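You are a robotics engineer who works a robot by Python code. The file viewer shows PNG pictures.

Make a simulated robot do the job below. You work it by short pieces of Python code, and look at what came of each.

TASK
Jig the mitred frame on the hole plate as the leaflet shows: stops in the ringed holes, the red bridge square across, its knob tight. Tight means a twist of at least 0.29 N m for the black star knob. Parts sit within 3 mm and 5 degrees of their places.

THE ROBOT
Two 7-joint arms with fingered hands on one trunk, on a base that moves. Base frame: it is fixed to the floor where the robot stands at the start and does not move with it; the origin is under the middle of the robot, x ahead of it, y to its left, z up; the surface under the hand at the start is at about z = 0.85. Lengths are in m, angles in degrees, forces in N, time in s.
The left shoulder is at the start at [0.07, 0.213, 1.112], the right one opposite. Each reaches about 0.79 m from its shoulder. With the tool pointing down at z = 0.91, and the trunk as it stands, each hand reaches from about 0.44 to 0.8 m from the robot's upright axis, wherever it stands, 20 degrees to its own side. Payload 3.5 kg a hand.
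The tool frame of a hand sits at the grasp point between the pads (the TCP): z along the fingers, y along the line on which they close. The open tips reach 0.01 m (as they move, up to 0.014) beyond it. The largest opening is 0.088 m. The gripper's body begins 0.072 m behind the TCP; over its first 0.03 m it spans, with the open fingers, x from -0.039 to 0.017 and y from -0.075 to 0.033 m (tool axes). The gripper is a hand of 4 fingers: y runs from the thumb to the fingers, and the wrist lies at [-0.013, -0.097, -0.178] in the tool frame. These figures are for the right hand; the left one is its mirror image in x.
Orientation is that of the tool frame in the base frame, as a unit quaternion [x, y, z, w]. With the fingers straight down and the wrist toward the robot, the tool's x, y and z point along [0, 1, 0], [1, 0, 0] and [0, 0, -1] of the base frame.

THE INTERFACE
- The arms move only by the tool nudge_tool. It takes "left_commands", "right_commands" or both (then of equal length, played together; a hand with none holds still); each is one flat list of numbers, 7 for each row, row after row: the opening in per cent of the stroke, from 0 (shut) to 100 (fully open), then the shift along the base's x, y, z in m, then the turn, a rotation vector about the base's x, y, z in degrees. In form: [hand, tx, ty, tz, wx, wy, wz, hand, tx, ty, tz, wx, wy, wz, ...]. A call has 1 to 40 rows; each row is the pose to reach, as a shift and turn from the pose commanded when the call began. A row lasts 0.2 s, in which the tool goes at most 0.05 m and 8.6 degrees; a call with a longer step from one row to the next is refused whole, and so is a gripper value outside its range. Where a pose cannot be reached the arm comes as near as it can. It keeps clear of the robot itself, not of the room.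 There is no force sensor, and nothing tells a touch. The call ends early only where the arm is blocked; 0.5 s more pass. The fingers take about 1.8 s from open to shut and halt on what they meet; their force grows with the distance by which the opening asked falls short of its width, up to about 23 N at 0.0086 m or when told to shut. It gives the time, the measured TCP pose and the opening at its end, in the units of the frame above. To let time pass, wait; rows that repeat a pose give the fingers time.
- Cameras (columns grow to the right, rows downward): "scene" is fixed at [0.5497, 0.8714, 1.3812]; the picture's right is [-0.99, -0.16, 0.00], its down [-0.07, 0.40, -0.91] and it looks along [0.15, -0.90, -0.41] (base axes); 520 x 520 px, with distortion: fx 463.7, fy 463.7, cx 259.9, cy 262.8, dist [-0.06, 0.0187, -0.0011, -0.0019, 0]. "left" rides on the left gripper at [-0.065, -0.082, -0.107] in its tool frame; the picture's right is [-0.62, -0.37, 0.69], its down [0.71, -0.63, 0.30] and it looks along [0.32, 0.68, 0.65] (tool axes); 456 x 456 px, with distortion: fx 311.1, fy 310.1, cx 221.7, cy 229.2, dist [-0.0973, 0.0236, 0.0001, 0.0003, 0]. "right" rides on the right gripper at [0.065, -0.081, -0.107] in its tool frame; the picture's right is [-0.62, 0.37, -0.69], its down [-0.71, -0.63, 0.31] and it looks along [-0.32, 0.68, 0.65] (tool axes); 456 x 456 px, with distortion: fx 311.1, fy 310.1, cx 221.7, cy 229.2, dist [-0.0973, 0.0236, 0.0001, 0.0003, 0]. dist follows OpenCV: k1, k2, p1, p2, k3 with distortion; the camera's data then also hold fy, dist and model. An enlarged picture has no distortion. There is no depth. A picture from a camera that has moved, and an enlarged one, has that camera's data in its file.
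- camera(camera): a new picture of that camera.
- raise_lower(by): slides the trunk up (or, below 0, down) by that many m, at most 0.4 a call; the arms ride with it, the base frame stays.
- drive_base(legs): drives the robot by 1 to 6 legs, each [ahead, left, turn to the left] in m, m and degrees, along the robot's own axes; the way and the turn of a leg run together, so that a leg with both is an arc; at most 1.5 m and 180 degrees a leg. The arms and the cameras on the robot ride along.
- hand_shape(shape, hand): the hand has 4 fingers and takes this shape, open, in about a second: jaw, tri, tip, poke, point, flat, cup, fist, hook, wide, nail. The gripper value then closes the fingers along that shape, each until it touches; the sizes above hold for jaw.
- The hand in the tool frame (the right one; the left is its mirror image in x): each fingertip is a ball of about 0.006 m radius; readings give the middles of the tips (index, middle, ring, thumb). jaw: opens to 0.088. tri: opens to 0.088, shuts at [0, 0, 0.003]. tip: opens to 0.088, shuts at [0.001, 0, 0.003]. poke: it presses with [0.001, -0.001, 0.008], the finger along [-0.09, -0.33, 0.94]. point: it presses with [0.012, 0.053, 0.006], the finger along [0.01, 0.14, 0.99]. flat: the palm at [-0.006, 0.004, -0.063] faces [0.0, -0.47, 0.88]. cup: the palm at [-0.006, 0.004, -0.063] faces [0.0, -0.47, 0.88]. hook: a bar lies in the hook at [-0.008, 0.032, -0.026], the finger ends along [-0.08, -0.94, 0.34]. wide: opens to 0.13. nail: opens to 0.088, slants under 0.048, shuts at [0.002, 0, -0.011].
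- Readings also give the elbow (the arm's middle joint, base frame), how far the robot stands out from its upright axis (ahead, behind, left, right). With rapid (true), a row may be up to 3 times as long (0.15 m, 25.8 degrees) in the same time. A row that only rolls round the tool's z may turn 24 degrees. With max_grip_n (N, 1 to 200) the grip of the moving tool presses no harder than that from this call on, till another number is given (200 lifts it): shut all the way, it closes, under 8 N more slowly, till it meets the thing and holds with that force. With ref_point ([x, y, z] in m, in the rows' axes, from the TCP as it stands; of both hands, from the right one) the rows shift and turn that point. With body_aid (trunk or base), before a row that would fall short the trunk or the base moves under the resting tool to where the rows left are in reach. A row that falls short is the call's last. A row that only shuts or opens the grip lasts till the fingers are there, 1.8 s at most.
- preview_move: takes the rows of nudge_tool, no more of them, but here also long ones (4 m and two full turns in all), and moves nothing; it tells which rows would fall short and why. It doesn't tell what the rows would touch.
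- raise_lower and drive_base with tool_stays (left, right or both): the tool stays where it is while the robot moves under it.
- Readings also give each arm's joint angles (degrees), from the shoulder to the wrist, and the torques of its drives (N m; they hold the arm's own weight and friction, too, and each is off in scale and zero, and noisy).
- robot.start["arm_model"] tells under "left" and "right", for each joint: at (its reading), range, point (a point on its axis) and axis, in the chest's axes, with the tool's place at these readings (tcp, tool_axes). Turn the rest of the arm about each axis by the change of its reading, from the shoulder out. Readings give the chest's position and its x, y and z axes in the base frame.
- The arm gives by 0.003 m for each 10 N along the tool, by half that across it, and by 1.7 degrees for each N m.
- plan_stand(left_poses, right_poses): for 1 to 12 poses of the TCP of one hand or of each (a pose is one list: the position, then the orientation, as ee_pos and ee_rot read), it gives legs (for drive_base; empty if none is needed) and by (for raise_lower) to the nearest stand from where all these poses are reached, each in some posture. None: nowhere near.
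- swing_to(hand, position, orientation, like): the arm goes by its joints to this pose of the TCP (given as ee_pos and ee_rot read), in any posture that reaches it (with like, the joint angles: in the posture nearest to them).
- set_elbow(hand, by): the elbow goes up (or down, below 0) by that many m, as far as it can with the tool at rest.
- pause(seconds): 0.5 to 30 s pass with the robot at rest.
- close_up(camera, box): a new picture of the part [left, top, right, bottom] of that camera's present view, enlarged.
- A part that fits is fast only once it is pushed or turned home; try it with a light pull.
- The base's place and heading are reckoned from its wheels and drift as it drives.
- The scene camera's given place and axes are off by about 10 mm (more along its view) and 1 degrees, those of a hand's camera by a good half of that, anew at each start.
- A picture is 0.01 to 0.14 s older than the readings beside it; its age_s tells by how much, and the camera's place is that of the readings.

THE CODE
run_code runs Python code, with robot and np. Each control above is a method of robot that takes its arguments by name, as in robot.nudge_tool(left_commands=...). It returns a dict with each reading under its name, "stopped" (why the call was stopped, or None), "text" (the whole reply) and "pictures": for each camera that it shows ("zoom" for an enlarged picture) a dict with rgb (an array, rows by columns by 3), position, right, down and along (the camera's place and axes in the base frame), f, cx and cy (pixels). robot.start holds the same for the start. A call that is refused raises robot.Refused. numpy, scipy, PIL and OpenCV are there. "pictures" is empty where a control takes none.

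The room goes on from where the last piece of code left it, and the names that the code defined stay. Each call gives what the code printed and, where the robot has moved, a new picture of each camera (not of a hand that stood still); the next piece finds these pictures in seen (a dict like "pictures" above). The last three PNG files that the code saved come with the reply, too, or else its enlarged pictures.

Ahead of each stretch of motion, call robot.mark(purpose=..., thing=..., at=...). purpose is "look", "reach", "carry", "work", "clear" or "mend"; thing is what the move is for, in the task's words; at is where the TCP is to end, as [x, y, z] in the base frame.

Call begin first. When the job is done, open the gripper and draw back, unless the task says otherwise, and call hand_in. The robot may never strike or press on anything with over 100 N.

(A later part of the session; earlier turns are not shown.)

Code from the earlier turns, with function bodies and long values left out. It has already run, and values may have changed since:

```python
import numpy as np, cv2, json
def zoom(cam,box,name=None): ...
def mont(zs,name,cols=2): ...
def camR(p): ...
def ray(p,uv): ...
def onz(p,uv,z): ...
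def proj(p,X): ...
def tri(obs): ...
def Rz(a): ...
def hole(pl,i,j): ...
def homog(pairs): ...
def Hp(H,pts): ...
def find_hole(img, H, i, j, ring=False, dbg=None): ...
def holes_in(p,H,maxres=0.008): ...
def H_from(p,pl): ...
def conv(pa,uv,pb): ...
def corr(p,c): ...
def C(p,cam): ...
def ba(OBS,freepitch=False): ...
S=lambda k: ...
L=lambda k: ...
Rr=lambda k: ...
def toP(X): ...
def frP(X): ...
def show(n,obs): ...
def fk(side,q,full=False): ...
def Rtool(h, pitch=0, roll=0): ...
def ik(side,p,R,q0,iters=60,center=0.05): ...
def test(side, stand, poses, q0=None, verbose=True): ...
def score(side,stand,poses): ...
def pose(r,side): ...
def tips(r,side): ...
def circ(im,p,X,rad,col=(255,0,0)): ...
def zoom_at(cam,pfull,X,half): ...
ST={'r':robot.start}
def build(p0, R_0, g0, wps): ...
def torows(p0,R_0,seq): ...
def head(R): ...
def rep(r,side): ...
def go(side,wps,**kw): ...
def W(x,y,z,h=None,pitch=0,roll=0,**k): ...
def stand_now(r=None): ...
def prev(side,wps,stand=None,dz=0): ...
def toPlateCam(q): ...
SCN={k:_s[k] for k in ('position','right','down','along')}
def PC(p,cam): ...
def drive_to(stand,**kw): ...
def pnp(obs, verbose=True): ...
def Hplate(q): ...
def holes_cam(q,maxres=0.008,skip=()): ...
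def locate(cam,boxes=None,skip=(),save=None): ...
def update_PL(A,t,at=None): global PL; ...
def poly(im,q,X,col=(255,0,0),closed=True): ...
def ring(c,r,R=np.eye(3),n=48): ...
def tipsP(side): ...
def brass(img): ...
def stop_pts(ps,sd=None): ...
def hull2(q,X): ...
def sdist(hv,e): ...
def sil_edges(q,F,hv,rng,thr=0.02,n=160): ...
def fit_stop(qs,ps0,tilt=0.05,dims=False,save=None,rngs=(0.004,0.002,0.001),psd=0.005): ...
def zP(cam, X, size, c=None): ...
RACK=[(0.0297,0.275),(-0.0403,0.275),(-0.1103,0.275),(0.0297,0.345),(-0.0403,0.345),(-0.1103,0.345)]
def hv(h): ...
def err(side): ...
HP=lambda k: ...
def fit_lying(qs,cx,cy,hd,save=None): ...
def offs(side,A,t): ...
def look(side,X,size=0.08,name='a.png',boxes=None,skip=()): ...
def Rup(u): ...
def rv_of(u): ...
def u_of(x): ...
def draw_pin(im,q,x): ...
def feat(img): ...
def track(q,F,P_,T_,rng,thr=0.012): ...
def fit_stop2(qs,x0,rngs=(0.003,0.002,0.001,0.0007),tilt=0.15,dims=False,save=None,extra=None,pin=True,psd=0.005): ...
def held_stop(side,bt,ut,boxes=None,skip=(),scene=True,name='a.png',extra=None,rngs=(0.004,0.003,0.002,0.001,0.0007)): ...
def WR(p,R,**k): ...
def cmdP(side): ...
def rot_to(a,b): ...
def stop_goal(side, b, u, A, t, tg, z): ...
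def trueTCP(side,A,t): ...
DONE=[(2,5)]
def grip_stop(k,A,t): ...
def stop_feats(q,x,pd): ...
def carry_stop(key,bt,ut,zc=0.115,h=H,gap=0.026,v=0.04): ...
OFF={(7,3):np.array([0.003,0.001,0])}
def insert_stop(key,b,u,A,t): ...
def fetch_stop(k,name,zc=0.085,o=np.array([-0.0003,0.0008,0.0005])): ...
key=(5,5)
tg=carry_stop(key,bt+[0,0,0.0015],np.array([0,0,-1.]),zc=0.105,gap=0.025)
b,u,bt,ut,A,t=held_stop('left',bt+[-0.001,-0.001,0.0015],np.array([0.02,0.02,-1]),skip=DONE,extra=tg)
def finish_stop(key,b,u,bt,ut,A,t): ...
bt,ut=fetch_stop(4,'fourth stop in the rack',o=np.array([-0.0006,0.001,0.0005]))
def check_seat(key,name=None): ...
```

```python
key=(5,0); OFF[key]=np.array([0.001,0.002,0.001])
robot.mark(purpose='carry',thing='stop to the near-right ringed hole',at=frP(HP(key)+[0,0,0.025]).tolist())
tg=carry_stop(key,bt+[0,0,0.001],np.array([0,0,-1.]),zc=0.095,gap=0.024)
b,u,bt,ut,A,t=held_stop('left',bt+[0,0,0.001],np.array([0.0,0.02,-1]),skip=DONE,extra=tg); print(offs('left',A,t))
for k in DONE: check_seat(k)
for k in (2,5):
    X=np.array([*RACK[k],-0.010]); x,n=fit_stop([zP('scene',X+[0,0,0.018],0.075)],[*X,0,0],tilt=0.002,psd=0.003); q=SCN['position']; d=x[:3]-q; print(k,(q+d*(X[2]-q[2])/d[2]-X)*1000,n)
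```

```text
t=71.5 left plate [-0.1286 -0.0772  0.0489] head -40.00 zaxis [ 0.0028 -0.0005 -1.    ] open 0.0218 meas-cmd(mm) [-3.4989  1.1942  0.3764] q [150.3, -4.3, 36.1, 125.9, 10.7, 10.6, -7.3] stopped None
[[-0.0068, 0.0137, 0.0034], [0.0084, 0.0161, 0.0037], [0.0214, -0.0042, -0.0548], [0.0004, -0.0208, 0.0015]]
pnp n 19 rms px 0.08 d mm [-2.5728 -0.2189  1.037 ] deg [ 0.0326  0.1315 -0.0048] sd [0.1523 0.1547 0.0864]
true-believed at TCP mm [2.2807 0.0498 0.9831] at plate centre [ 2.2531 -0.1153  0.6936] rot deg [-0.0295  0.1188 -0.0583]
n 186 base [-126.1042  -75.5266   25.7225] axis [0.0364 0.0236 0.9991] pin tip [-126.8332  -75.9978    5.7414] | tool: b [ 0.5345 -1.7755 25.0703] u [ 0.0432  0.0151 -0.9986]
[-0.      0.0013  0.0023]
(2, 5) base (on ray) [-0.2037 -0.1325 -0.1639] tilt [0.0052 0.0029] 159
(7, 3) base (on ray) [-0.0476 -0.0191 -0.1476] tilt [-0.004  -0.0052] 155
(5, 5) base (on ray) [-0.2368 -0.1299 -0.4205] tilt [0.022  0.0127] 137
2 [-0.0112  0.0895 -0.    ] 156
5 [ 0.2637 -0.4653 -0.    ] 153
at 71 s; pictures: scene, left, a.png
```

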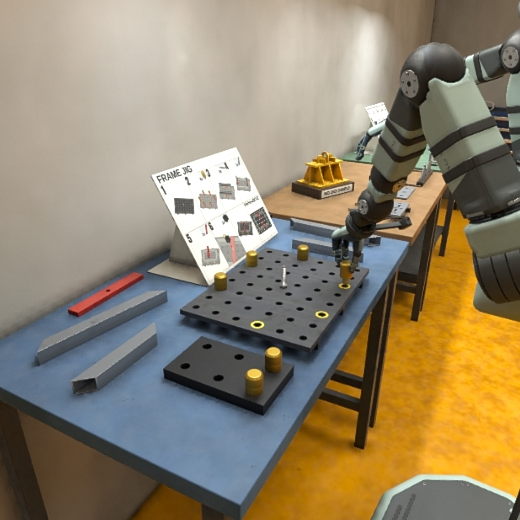

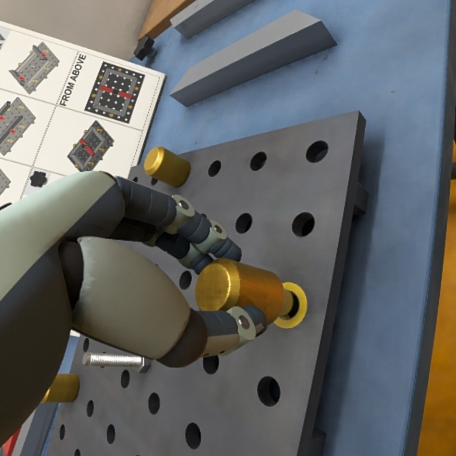

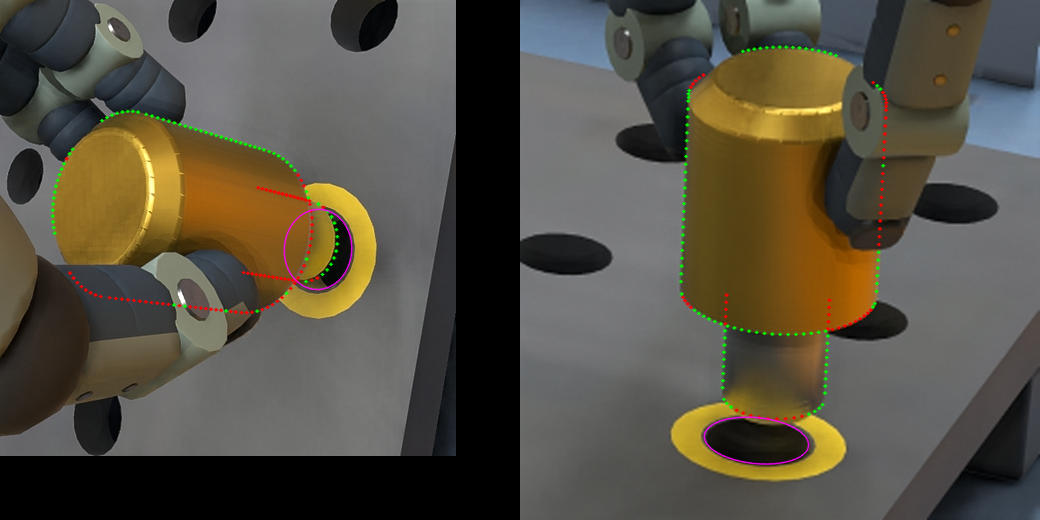

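```python
x=finish_stop(key,b,u,bt,ut,A,t)
```

```text
t=72.6 left plate [-0.1268 -0.0781  0.0447] head -40.13 zaxis [ 0.0414  0.0209 -0.9989] open 0.0218 meas-cmd(mm) [-1.9183  0.3728 -0.0753] q [150.6, -6.6, 36.6, 126.3, 12.3, 12.8, -6.1] stopped None
pnp n 17 rms px 0.05 d mm [-3.6851 -0.7646  0.7994] deg [-0.0406  0.0751 -0.09  ] sd [0.1639 0.1623 0.0871]
true-believed at TCP mm [ 2.8499 -0.0146  2.1861] at plate centre [2.6877 0.098  1.9243] rot deg [-0.0427  0.0962  0.0657]
n 203 base [-124.0991  -75.2219   21.2149] axis [-0.0022  0.0024  1.    ] pin tip [-124.056  -75.269    1.215] | tool: b [ 0.5005 -1.775  25.0464] u [ 0.0434  0.0133 -0.9991]
[0.0009 0.0011 0.0014]
t=73.9 left plate [-0.1257 -0.0784  0.0214] head -40.01 zaxis [ 0.0353  0.0264 -0.999 ] open 0.0222 meas-cmd(mm) [ 0.0986 -0.1384 -1.1553] q [146.9, -8.6, 35.7, 125.7, 12.3, 15.9, -6.1] stopped None
pnp n 13 rms px 0.05 d mm [-1.7093 -1.0258  0.915 ] deg [-0.1227  0.1304  0.0315] sd [0.1507 0.1629 0.109 ]
true-believed at TCP mm [ 1.5593 -0.5116  0.6637] at plate centre [ 1.4635 -0.4089  0.485 ] rot deg [0.102  0.1468 0.033 ]
seat [-125.0821  -75.372    -0.2357] [ 0.0147 -0.0047  0.9999] 149 offs [ 0.001  -0.      0.0015]
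at 74 s; pictures: scene, left, b.png, a.png
```

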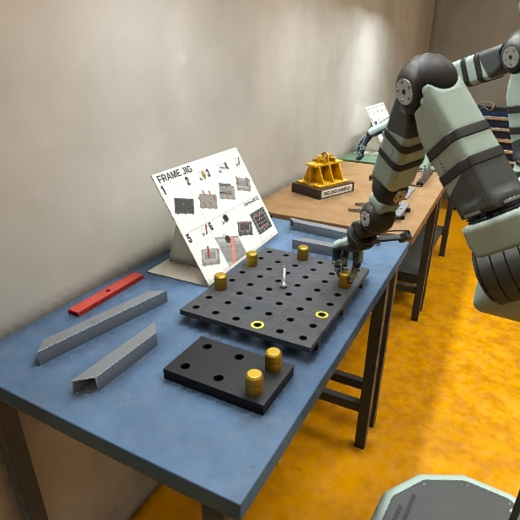

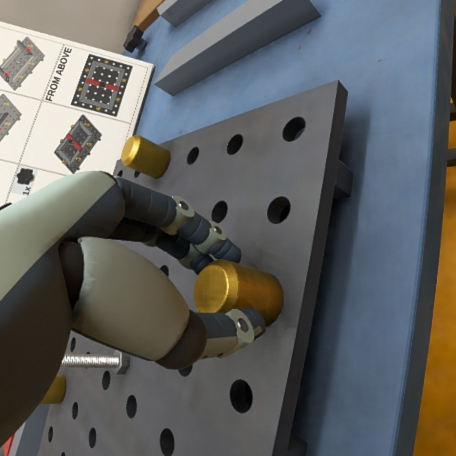

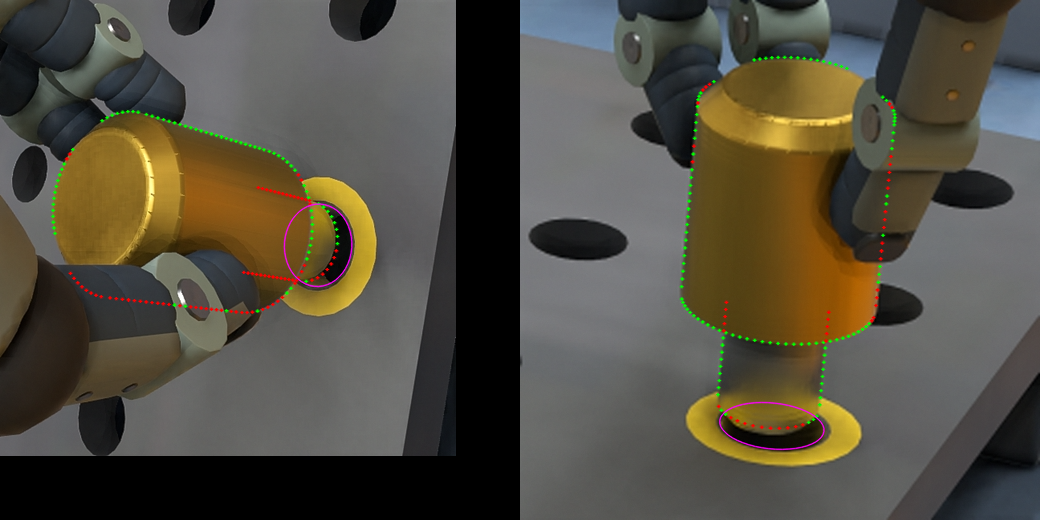

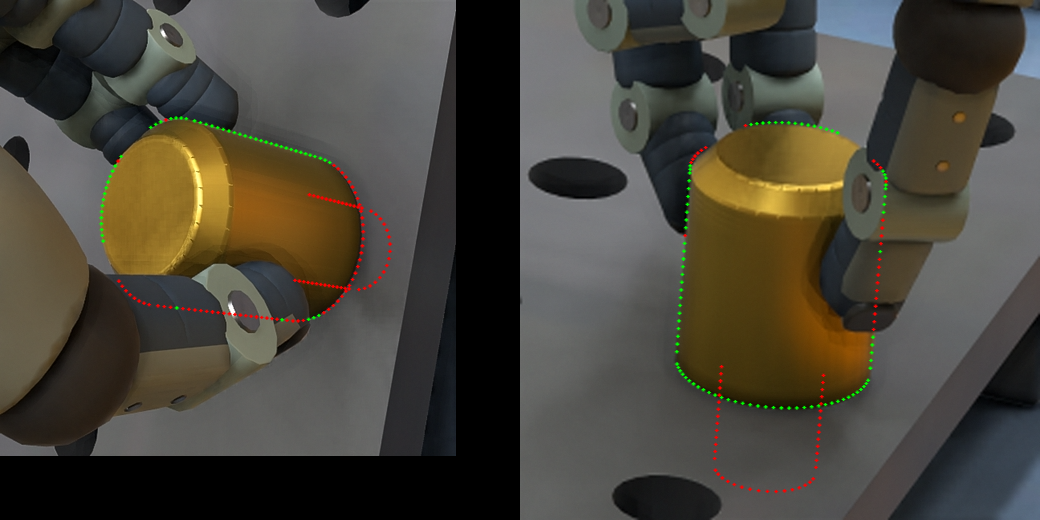

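```python
DONE.append((5,0))
bt,ut=fetch_stop(2,'fifth stop in the rack',zc=0.07,o=np.array([-0.0012,0.001,0.0008]))
```

```text
t=75.4 left plate [-0.1265 -0.0782  0.0212] head -40.01 zaxis [ 0.0374  0.0303 -0.9988] open 0.0487 meas-cmd(mm) [-0.7236  0.1148 -1.3553] q [146.7, -8.7, 35.6, 125.7, 12.3, 16.2, -6.1] stopped None
t=78.6 left plate [-0.1116  0.2766  0.0132] head -40.14 zaxis [ 0.0056 -0.0011 -1.    ] open 0.0487 meas-cmd(mm) [-2.4569  2.6283  0.0197] q [154.3, 26.9, -35.9, 125.7, -32.4, -8.1, -71.3] stopped None
t=81.2 left plate [-0.1128  0.275   0.0121] head -40.14 zaxis [ 0.0044  0.0006 -1.    ] open 0.0230 meas-cmd(mm) [-3.7222  1.0474 -1.0803] q [154.4, 26.7, -35.7, 125.8, -32.3, -7.9, -71.1] stopped None
[[-0.0068, 0.0175, 0.0034], [0.0066, 0.0169, 0.0037], [0.0208, -0.0039, -0.0537], [-0.0008, -0.0201, 0.001]]
pnp n 12 rms px 0.1 d mm [-1.4971  0.1131 -0.4862] deg [-0.0447  0.0922 -0.0488] sd [0.1607 0.137  0.1837]
true-believed at TCP mm [0.4393 0.6055 1.1289] at plate centre [0.5672 0.6349 0.9737] rot deg [-0.0077  0.1074  0.0358]
[-0.1113  0.2753 -0.0101] 167 tool [-0.423  -0.2703 23.942 ] [-0.0054  0.0077 -1.0001] offs [-0.0018  0.0014  0.0007]
at 81 s; pictures: scene, left, a.png
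```

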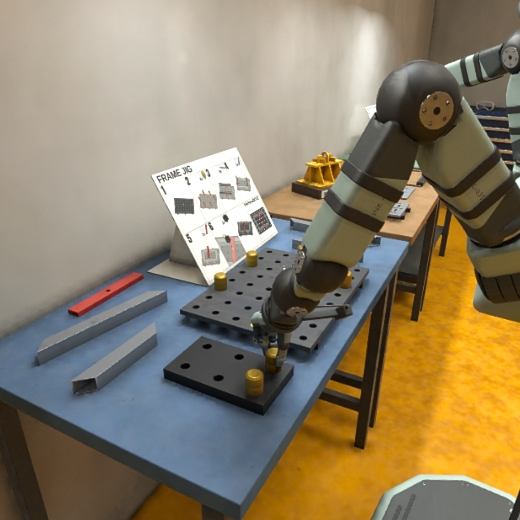

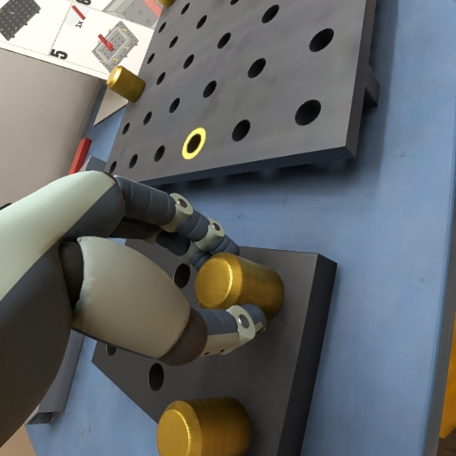

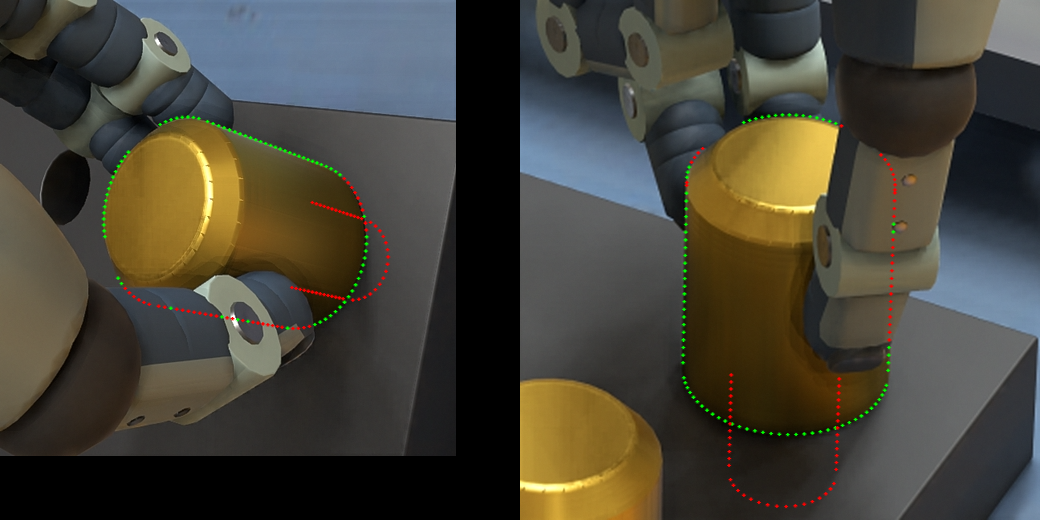

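```python
key=(2,0); OFF[key]=np.array([-0.001,0.0013,0.0015])
robot.mark(purpose='carry',thing='stop to the near-left ringed hole',at=frP(HP(key)+[0,0,0.025]).tolist())
tg=carry_stop(key,bt+[0,0,0.001],np.array([0,0,-1.]),zc=0.085,gap=0.024)
b,u,bt,ut,A,t=held_stop('left',bt+[0,0,0.001],np.array([0.0,0.02,-1]),skip=DONE,extra=tg,name='c.png'); print(offs('left',A,t))
if ST['r']['left_opening']>0.015: x=finish_stop(key,b,u,bt,ut,A,t)
```

```text
t=84.9 left plate [-0.1243  0.0754  0.0479] head -40.14 zaxis [ 0.0044  0.0006 -1.    ] open 0.0224 meas-cmd(mm) [-0.7902  1.5333  0.4778] q [156.6, -10.0, -10.7, 138.3, -35.3, 11.5, -34.8] stopped None
[[-0.0073, 0.016, 0.0028], [0.008, 0.0167, 0.0044], [0.0209, -0.0035, -0.0554], [0.0014, -0.02, 0.0022]]
pnp n 34 rms px 0.09 d mm [-2.2056 -1.597  -0.4766] deg [-0.0411 -0.0027 -0.0644] sd [0.1031 0.0903 0.0561]
true-believed at TCP mm [ 1.1555 -0.8282  2.2745] at plate centre [ 1.2269 -0.6778  2.2653] rot deg [-0.019   0.0188  0.0717]
n 182 base [-122.649    75.1092   24.5832] axis [0.0209 0.0162 0.9996] pin tip [-123.0677   74.7849    4.5902] | tool: b [-0.2779 -0.2906 24.2057] u [ 0.0288  0.0069 -0.9997]
[0.0012 0.0013 0.0013]
t=85.6 left plate [-0.127   0.0742  0.0439] head -40.01 zaxis [ 0.0232  0.0157 -0.9996] open 0.0226 meas-cmd(mm) [-0.589   0.8338 -0.9374] q [156.5, -10.9, -10.2, 139.7, -34.9, 14.1, -35.3] stopped None
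pnp n 30 rms px 0.08 d mm [-2.3385 -0.5459 -0.153 ] deg [-0.0172  0.1487 -0.1487] sd [0.1113 0.0996 0.0597]
true-believed at TCP mm [ 1.1432 -0.0374  1.5819] at plate centre [1.0965 0.0369 1.3236] rot deg [-0.1025  0.1722  0.0661]
n 189 base [-125.066    74.9632   21.6388] axis [0.006  0.0061 1.    ] pin tip [-125.1856   74.841     1.6396] | tool: b [-0.8436 -0.304  24.1464] u [ 0.0327  0.0089 -0.9996]
[0.0016 0.0017 0.0009]
t=87.0 left plate [-0.1258  0.0749  0.022 ] head -40.02 zaxis [ 0.0337  0.0181 -0.9993] open 0.0224 meas-cmd(mm) [ 0.6281  1.6401 -0.2   ] q [151.7, -10.5, -9.6, 139.6, -34.5, 19.0, -37.1] stopped None
pnp n 22 rms px 0.1 d mm [-1.3076 -1.2049  0.9185] deg [-0.1704  0.0069 -0.0624] sd [0.1201 0.1017 0.0793]
true-believed at TCP mm [ 1.4651 -0.5894  0.589 ] at plate centre [ 1.6391 -0.189   0.3882] rot deg [0.0661 0.055  0.16  ]
seat [-125.0859   74.6868   -0.3   ] [ 0.0109 -0.0045  0.9999] 147 offs [0.0018 0.0014 0.0014]
at 87 s; pictures: scene, left, c.png, b.png, a.png
```

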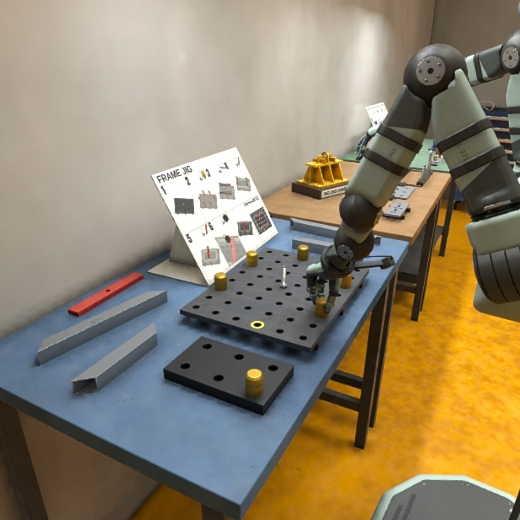

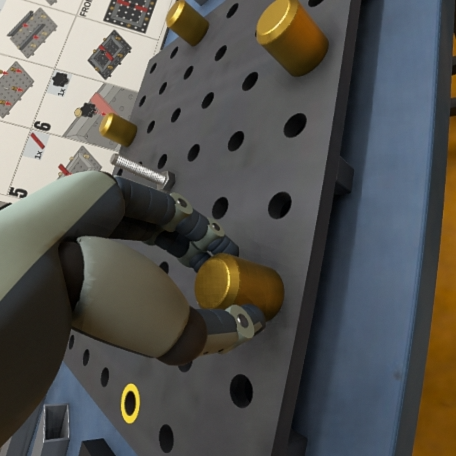

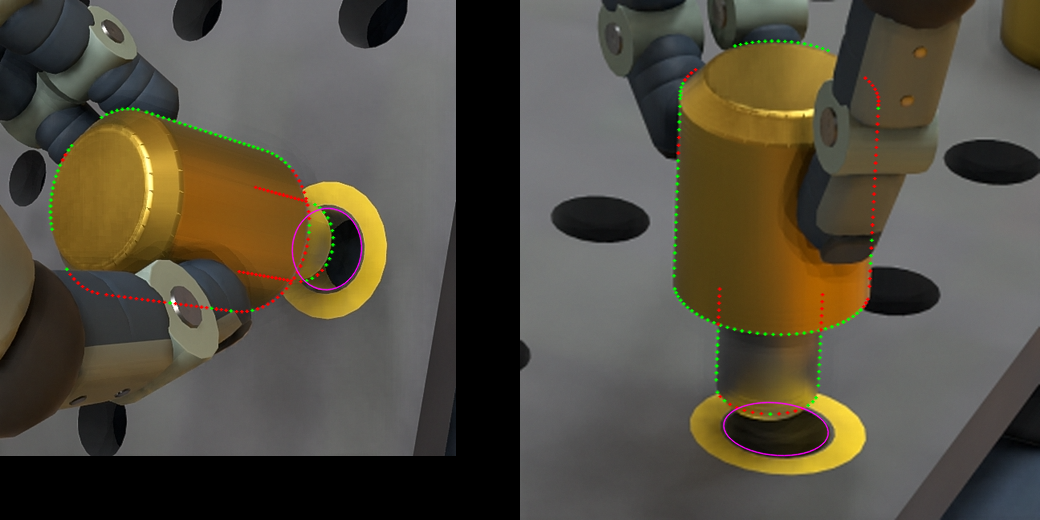

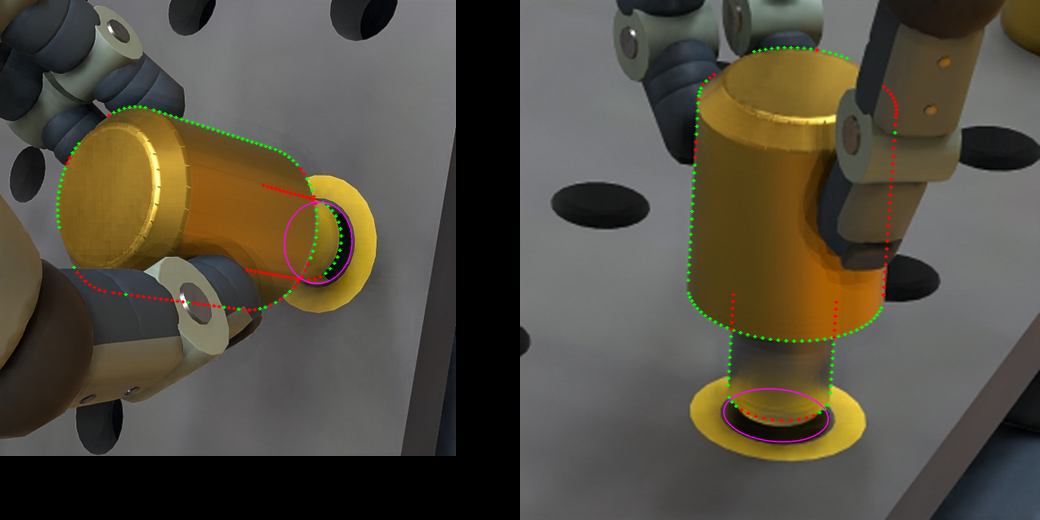

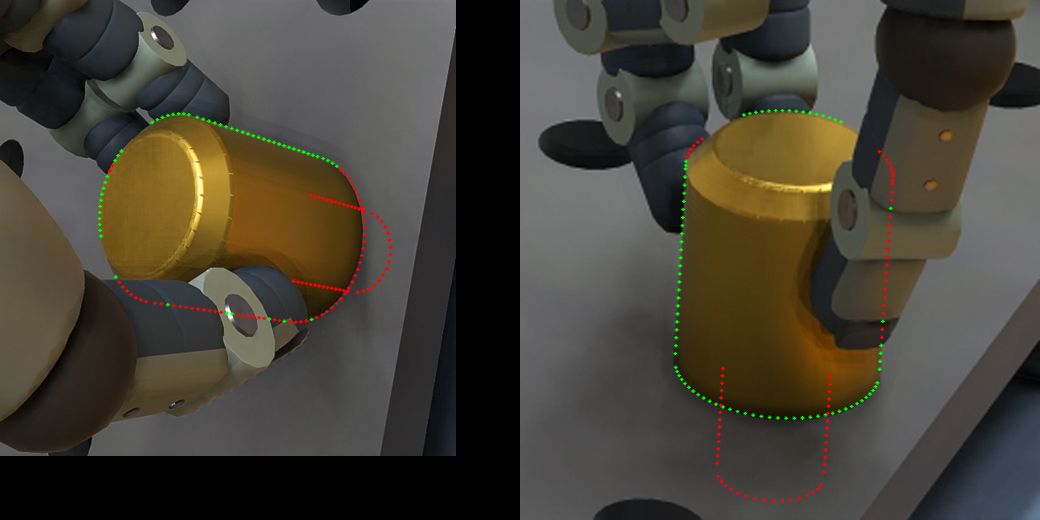

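```python
DONE.append((2,0))
bt,ut=fetch_stop(5,'sixth stop in the rack',zc=0.07,o=np.array([-0.0012,0.0012,0.0005]))
```

```text
t=88.6 left plate [-0.127   0.0741  0.0219] head -40.12 zaxis [ 0.0326  0.0197 -0.9993] open 0.0491 meas-cmd(mm) [-0.5737  0.8182 -0.3   ] q [151.5, -10.6, -9.5, 139.6, -34.5, 19.2, -37.0] stopped None
t=91.9 left plate [-0.11    0.3457  0.0135] head -40.25 zaxis [-0.0017 -0.0011 -1.    ] open 0.0496 meas-cmd(mm) [-0.8931  1.8605  0.0197] q [150.5, 29.0, -46.4, 115.0, -43.2, -16.9, -71.7] stopped None
t=93.4 left plate [-0.1101  0.3456  0.0136] head -40.14 zaxis [ 0.0011 -0.0017 -1.    ] open 0.0219 meas-cmd(mm) [-0.9879  1.8289  0.1197] q [150.5, 29.0, -46.4, 115.0, -43.2, -17.0, -71.7] stopped None
[[-0.0068, 0.0154, 0.0043], [0.0071, 0.0168, 0.0043], [0.0212, -0.0054, -0.0472], [0.0003, -0.0215, 0.0035]]
pnp n 7 rms px 0.11 d mm [-0.9306 -0.9276  0.3614] deg [-0.0145  0.0961 -0.1812] sd [0.4039 0.4008 0.3557]
true-believed at TCP mm [ 0.6725 -0.7791  0.4564] at plate centre [ 1.2522 -0.616   0.9979] rot deg [-0.1246  0.1288  0.1008]
[-0.1103  0.3451 -0.0103] 173 tool [ 0.6434 -1.2565 25.1102] [-0.0048 -0.0037 -0.9999] offs [-0.0007  0.0001  0.0013]
at 93 s; pictures: scene, left, a.png
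```

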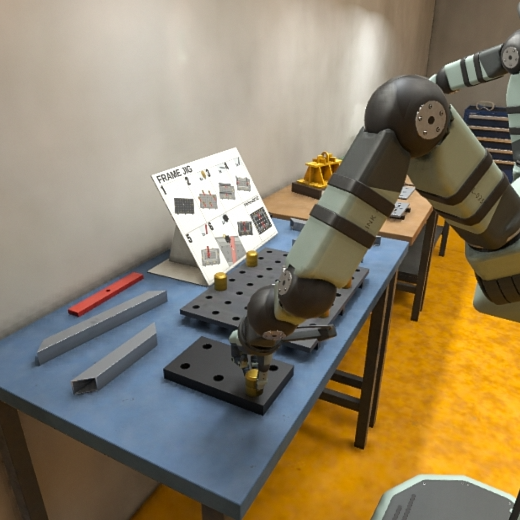

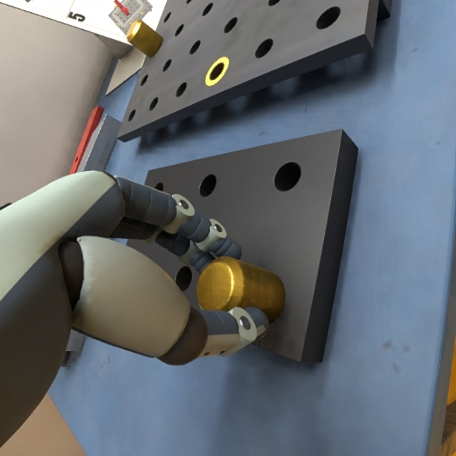

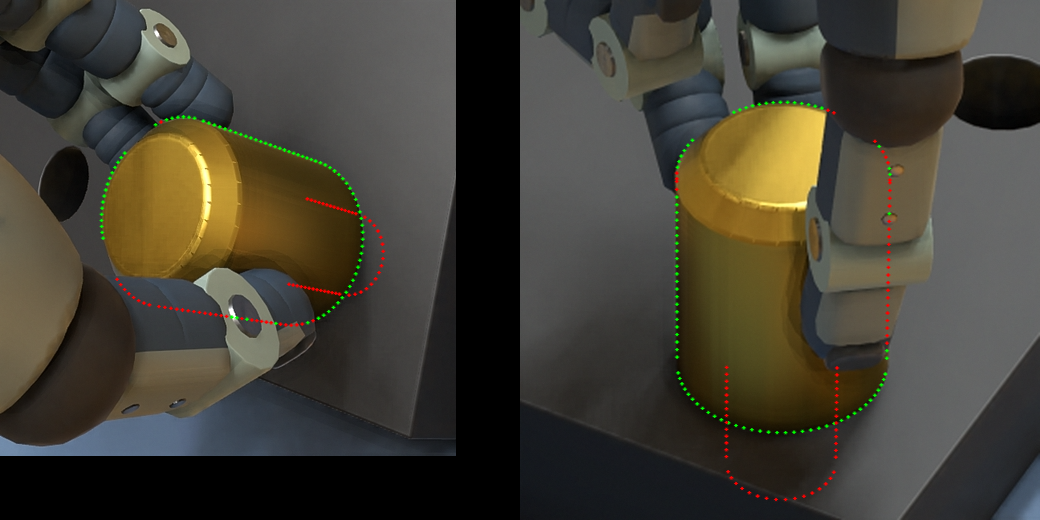

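```python
key=(0,2); OFF[key]=np.array([0.0003,0.001,0.0015])
robot.mark(purpose='carry',thing='stop to the left ringed hole',at=frP(HP(key)+[0,0,0.025]).tolist())
tg=carry_stop(key,bt+[0,0,0.0005],np.array([0,0,-1.]),zc=0.08,gap=0.024)
b,u,bt,ut,A,t=held_stop('left',bt+[0,0,0.001],np.array([0.02,0.01,-1]),skip=DONE,extra=tg,name='c.png'); print(offs('left',A,t))
if ST['r']['left_opening']>0.015: x=finish_stop(key,b,u,bt,ut,A,t)
```

```text
t=96.7 left plate [-0.0253  0.1727  0.0473] head -40.25 zaxis [ 0.0011 -0.0017 -1.    ] open 0.0218 meas-cmd(mm) [-0.529  -0.0333 -0.7905] q [145.7, 6.2, -21.7, 114.6, -36.9, -5.2, -42.8] stopped None
[[-0.0066, 0.0155, 0.0035], [0.0077, 0.0165, 0.0043], [0.0214, -0.004, -0.0556], [-0.0004, -0.0202, 0.004]]
pnp n 22 rms px 0.06 d mm [-1.6282 -1.3101 -0.1342] deg [-0.0019  0.0289 -0.0064] sd [0.1428 0.1211 0.0885]
true-believed at TCP mm [ 0.9904 -0.8649  1.5542] at plate centre [ 0.9609 -0.8854  1.5519] rot deg [-0.0041  0.0292 -0.0031]
n 200 base [-25.6029 173.8462  22.5028] axis [0.0447 0.0163 0.9989] pin tip [-26.4966 173.5202   2.5255] | tool: b [ 0.2531 -1.2093 25.5644] u [ 0.0413  0.0244 -0.9988]
[-0.0001  0.0002 -0.    ]
t=97.3 left plate [-0.0265  0.1742  0.0488] head -40.39 zaxis [ 0.0443  0.013  -0.9989] open 0.0218 meas-cmd(mm) [-1.2221  0.7163  1.2237] q [146.5, 5.9, -22.1, 116.7, -36.8, -2.0, -44.9] stopped None
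pnp n 23 rms px 0.09 d mm [-2.007  -0.4223  0.1823] deg [-0.1214  0.0709  0.0439] sd [0.1345 0.1182 0.0857]
true-believed at TCP mm [1.2909 0.3168 1.2925] at plate centre [1.3176 0.4324 0.9383] rot deg [0.1116 0.0876 0.0397]
n 199 base [-25.8247 175.4458  23.2098] axis [0.0088 0.0087 0.9999] pin tip [-26.0003 175.2711   3.2114] | tool: b [ 0.0535 -1.2246 25.5647] u [ 0.0492  0.0253 -0.9983]
[-0.0007  0.0009  0.0012]
t=98.7 left plate [-0.0254  0.1724  0.0273] head -40.41 zaxis [ 0.0597  0.0186 -0.998 ] open 0.0226 meas-cmd(mm) [-0.716  -0.3541  3.9471] q [143.1, 6.3, -21.2, 116.7, -36.7, 1.9, -46.7] stopped None
pnp n 17 rms px 0.05 d mm [-1.4703 -0.1903 -0.7107] deg [-0.0784  0.0663 -0.0555] sd [0.1218 0.128  0.1   ]
true-believed at TCP mm [0.2445 0.4081 1.3789] at plate centre [0.4366 0.4622 1.3132] rot deg [0.0072 0.0904 0.0736]
seat [-24.498  176.1998   0.4085] [ 0.0275 -0.0281  0.9992] 92 offs [-0.0001 -0.0002  0.0062]
at 99 s; pictures: scene, left, c.png, b.png, a.png
```

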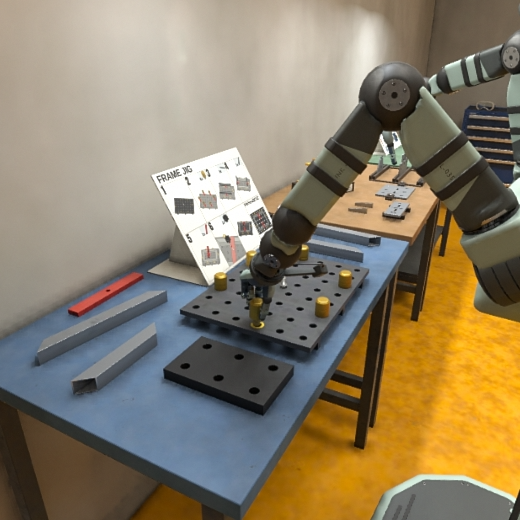

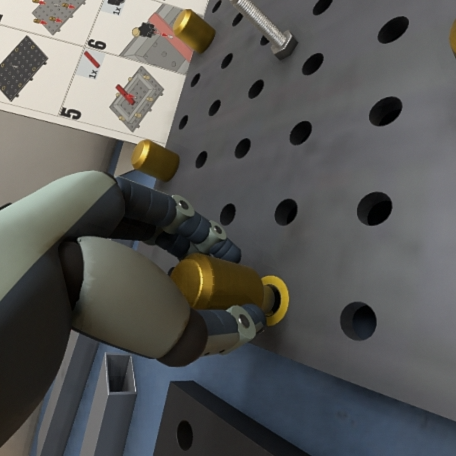

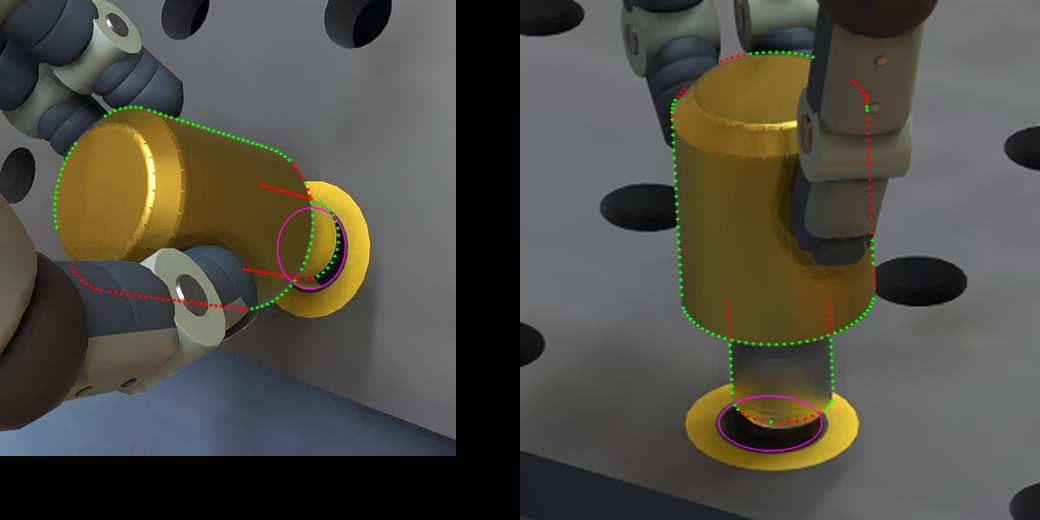

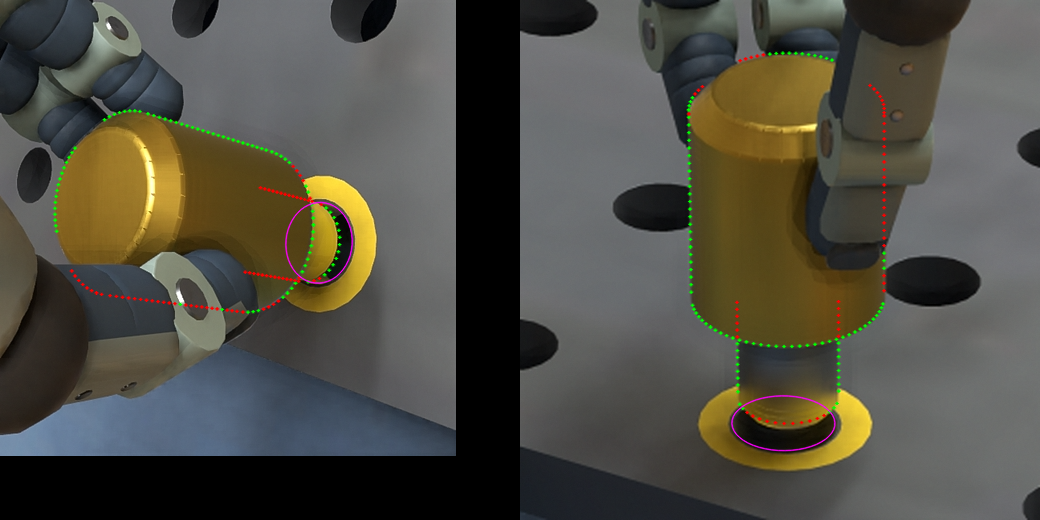

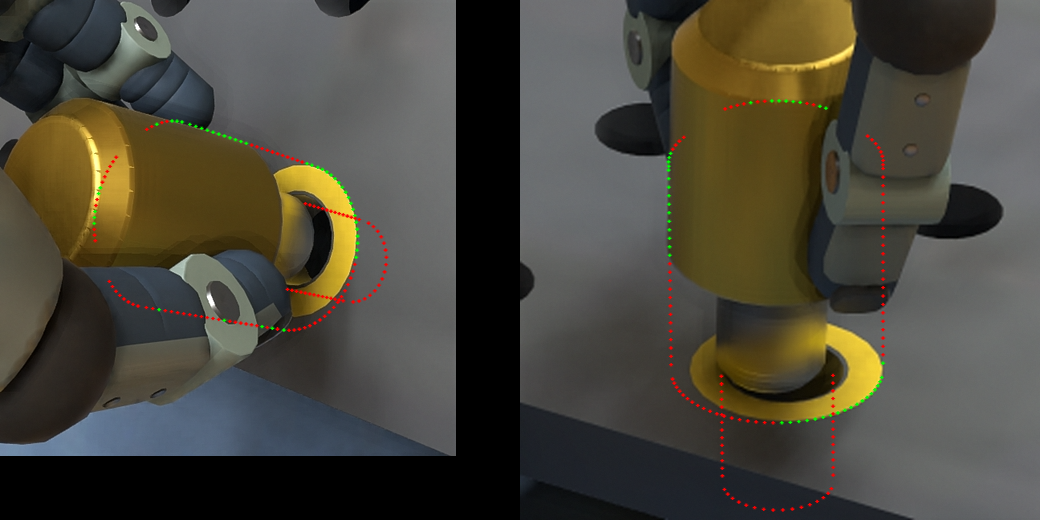

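```python
b,u,bt,ut,A,t=held_stop('left',np.array([0.001,0.0,0.0095]),np.array([0.05,0.02,-1]),skip=DONE+[key],extra=tg,name='a.png'); print(offs('left',A,t)); print(ST['r']['left_fingertips'])
```

```text
pnp n 17 rms px 0.05 d mm [-1.4695 -0.1926 -0.7123] deg [-0.0791  0.066  -0.0552] sd [0.1216 0.1279 0.0999]
true-believed at TCP mm [0.2432 0.408  1.3804] at plate centre [0.4364 0.4626 1.3127] rot deg [0.0079 0.0901 0.0739]
n 160 base [-23.4969 175.4181  19.4444] axis [-0.0275  0.0113  0.9996] pin tip [-22.9478 175.1924  -0.5468] | tool: b [ 2.4621 -1.2463 10.2393] u [ 0.0448  0.0043 -0.9992]
[-0.0001 -0.0002  0.0062]
[[-0.0065, 0.0146, 0.0027], [0.0085, 0.0166, 0.0031], [0.0214, -0.004, -0.0556], [0.0004, -0.0202, 0.0025]]
at 99 s; pictures: a.png
```

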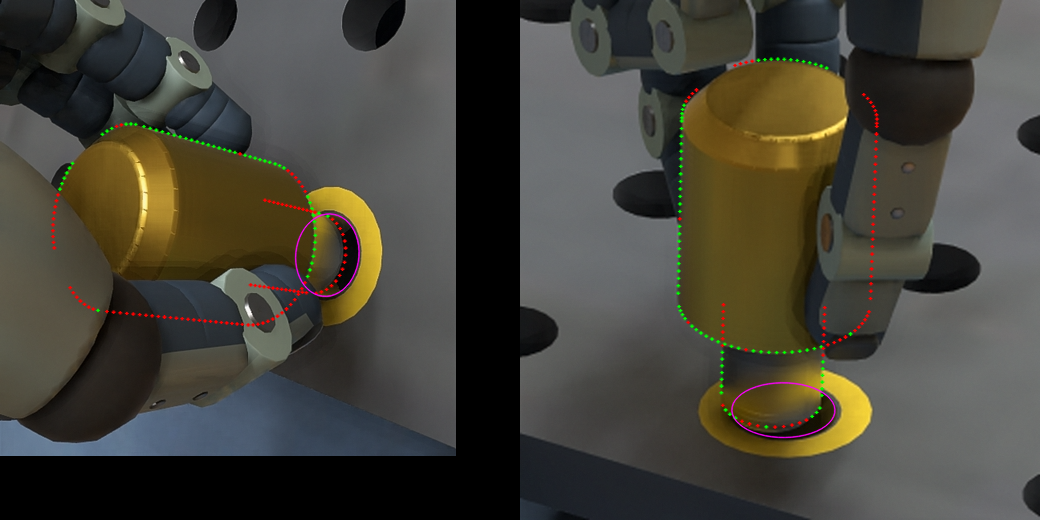

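```python
robot.mark(purpose='mend',thing='sixth stop, caught on the rim',at=frP(tg+[0,0,0.012]).tolist())
p,R=cmdP('left')
r=go('left',[WR(p+[0,0,0.007],R,v=0.004),WR(p+[-0.001,0,0.008],R,n=1)])
b,u,bt,ut,A,t=held_stop('left',bt,ut,skip=DONE+[key],extra=tg,name='a.png',rngs=(0.003,0.002,0.001,0.0007)); print(offs('left',A,t))
```

```text
t=99.6 left plate [-0.0261  0.1747  0.0311] head -40.26 zaxis [ 0.0548  0.0226 -0.9982] open 0.0220 meas-cmd(mm) [-0.3796  1.9545 -0.2529] q [144.0, 6.2, -21.4, 117.1, -36.5, 1.4, -46.6] stopped None
pnp n 17 rms px 0.05 d mm [-1.5534 -0.1651 -0.1887] deg [-0.0857  0.159  -0.1552] sd [0.1257 0.1316 0.1027]
true-believed at TCP mm [0.5007 0.3092 0.9236] at plate centre [0.7544 0.3269 1.0313] rot deg [-0.0653  0.1979  0.1153]
n 160 base [-23.8085 176.5234  20.8403] axis [0.0208 0.0394 0.999 ] pin tip [-24.2246 175.736    0.8602] | tool: b [ 2.2236 -1.0703 11.5651] u [ 0.0953  0.0197 -0.9953]
[0.0006 0.0011 0.0009]
at 100 s; pictures: scene, left, a.png
```

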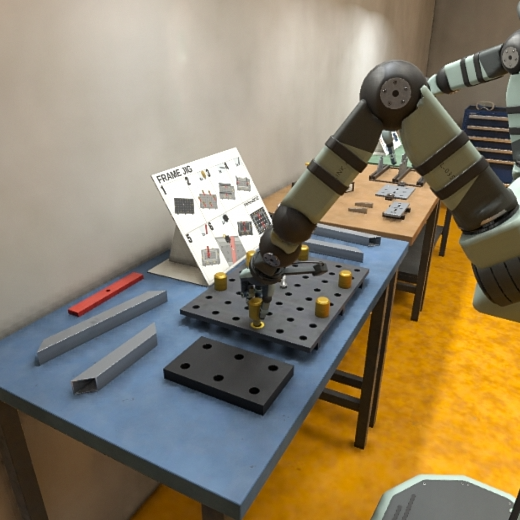

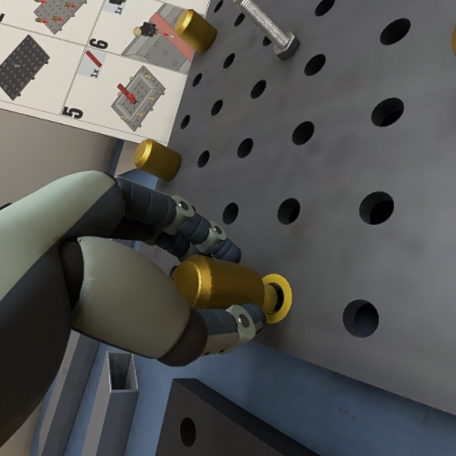

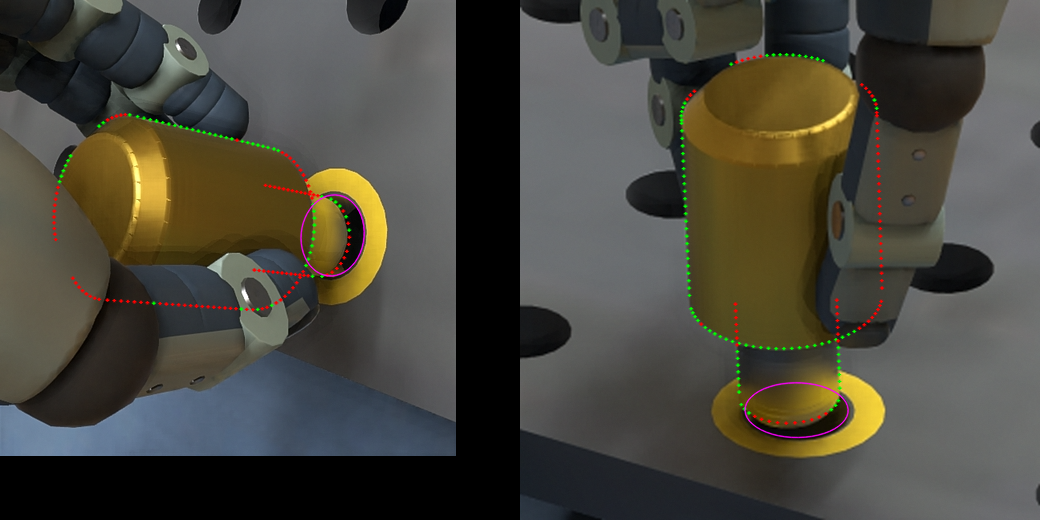

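```python
pn,Rn=stop_goal('left',b,u,A,t,tg,0.0208); p1,_=stop_goal('left',b,u,A,t,tg,0.0165)
r=go('left',[WR(pn,Rn,n=2),WR(p1,Rn,v=0.0022)])
b,u,bt,ut,A,t=held_stop('left',bt,ut,skip=DONE+[key],extra=tg,name='a.png',rngs=(0.003,0.002,0.001,0.0007)); print(offs('left',A,t))
```

```text
t=100.9 left plate [-0.0272  0.1711  0.0267] head -40.26 zaxis [ 0.0743  0.0648 -0.9951] open 0.0219 meas-cmd(mm) [-0.0587  0.2902 -0.1715] q [143.8, 3.9, -20.8, 118.5, -34.9, 4.1, -46.7] stopped None
pnp n 15 rms px 0.05 d mm [-1.3738  0.0217 -0.3827] deg [-0.0051 -0.0276 -0.0512] sd [0.1209 0.1573 0.1065]
true-believed at TCP mm [0.5957 0.3488 1.3016] at plate centre [0.7225 0.365  1.4172] rot deg [-0.0362 -0.0186  0.0418]
n 160 base [-24.7009 174.7401  16.9152] axis [0.0095 0.0184 0.9998] pin tip [-24.8918 174.373   -3.0805] | tool: b [ 2.0326 -0.9392 11.5251] u [ 0.1176  0.0088 -0.9931]
[0.001  0.001  0.0013]
at 101 s; pictures: scene, left, a.png
```

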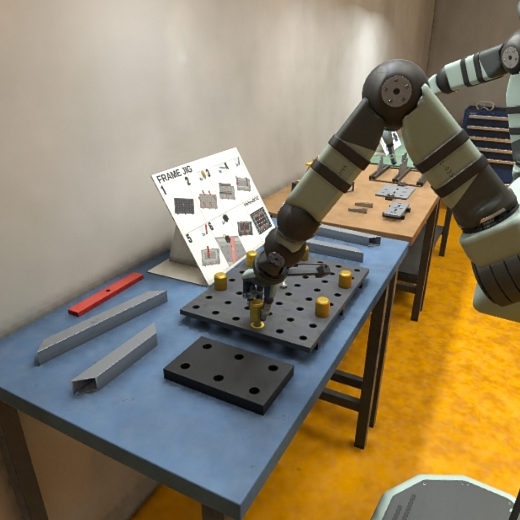

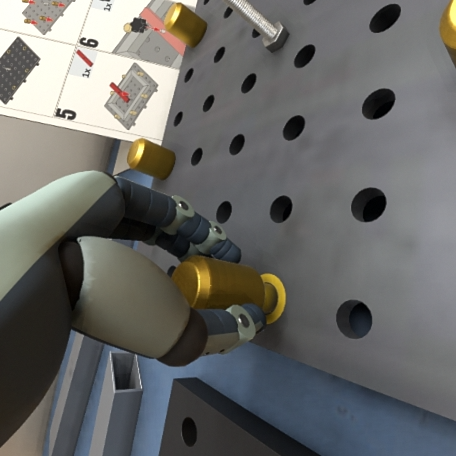

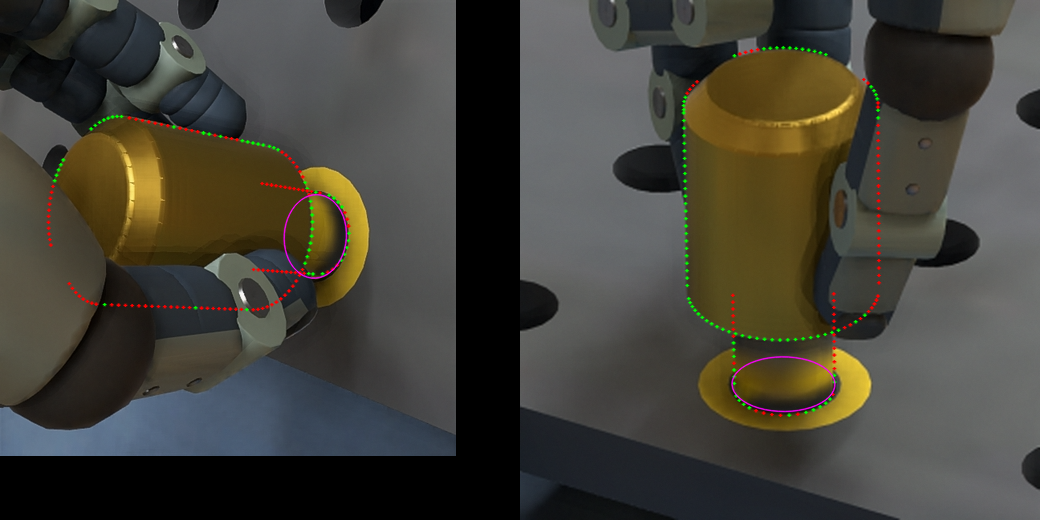

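```python
p,R=cmdP('left')
robot.mark(purpose='carry',thing='stop into the left ringed hole',at=frP(p+[0,0,-0.0165]).tolist())
r=go('left',[WR(p+[-0.0002,0,-0.0165],R,v=0.0045)])
c,A,t=locate('left',skip=DONE+[key]); X=tg+[0,0,0.018]
qs=[zP('left',X,0.075,c),zP('scene',X,0.075)]
x,n=fit_stop2(qs,[*tg,0,0],pin=False,save='a.png',rngs=(0.002,0.001,0.0007),tilt=0.03); print('seat',x[:3]*1000,u_of(x),n,'offs',offs('left',A,t))
```

```text
t=102.0 left plate [-0.0287  0.1712  0.0102] head -40.26 zaxis [ 0.0743  0.0648 -0.9951] open 0.0206 meas-cmd(mm) [-1.3765  0.417  -0.1715] q [141.3, 4.5, -20.3, 118.5, -34.9, 6.5, -47.9] stopped None
pnp n 16 rms px 0.08 d mm [-1.1605 -0.2484 -1.2043] deg [-0.0512 -0.0542 -0.0572] sd [0.1174 0.118  0.1027]
true-believed at TCP mm [-0.152   0.2842  1.7333] at plate centre [0.1114 0.3112 1.7729] rot deg [-0.0116 -0.035   0.0864]
seat [-25.6308 174.8269   1.0794] [0.0055 0.0178 0.9998] 119 offs [-0.      0.001   0.0024]
at 102 s; pictures: scene, left, a.png
```

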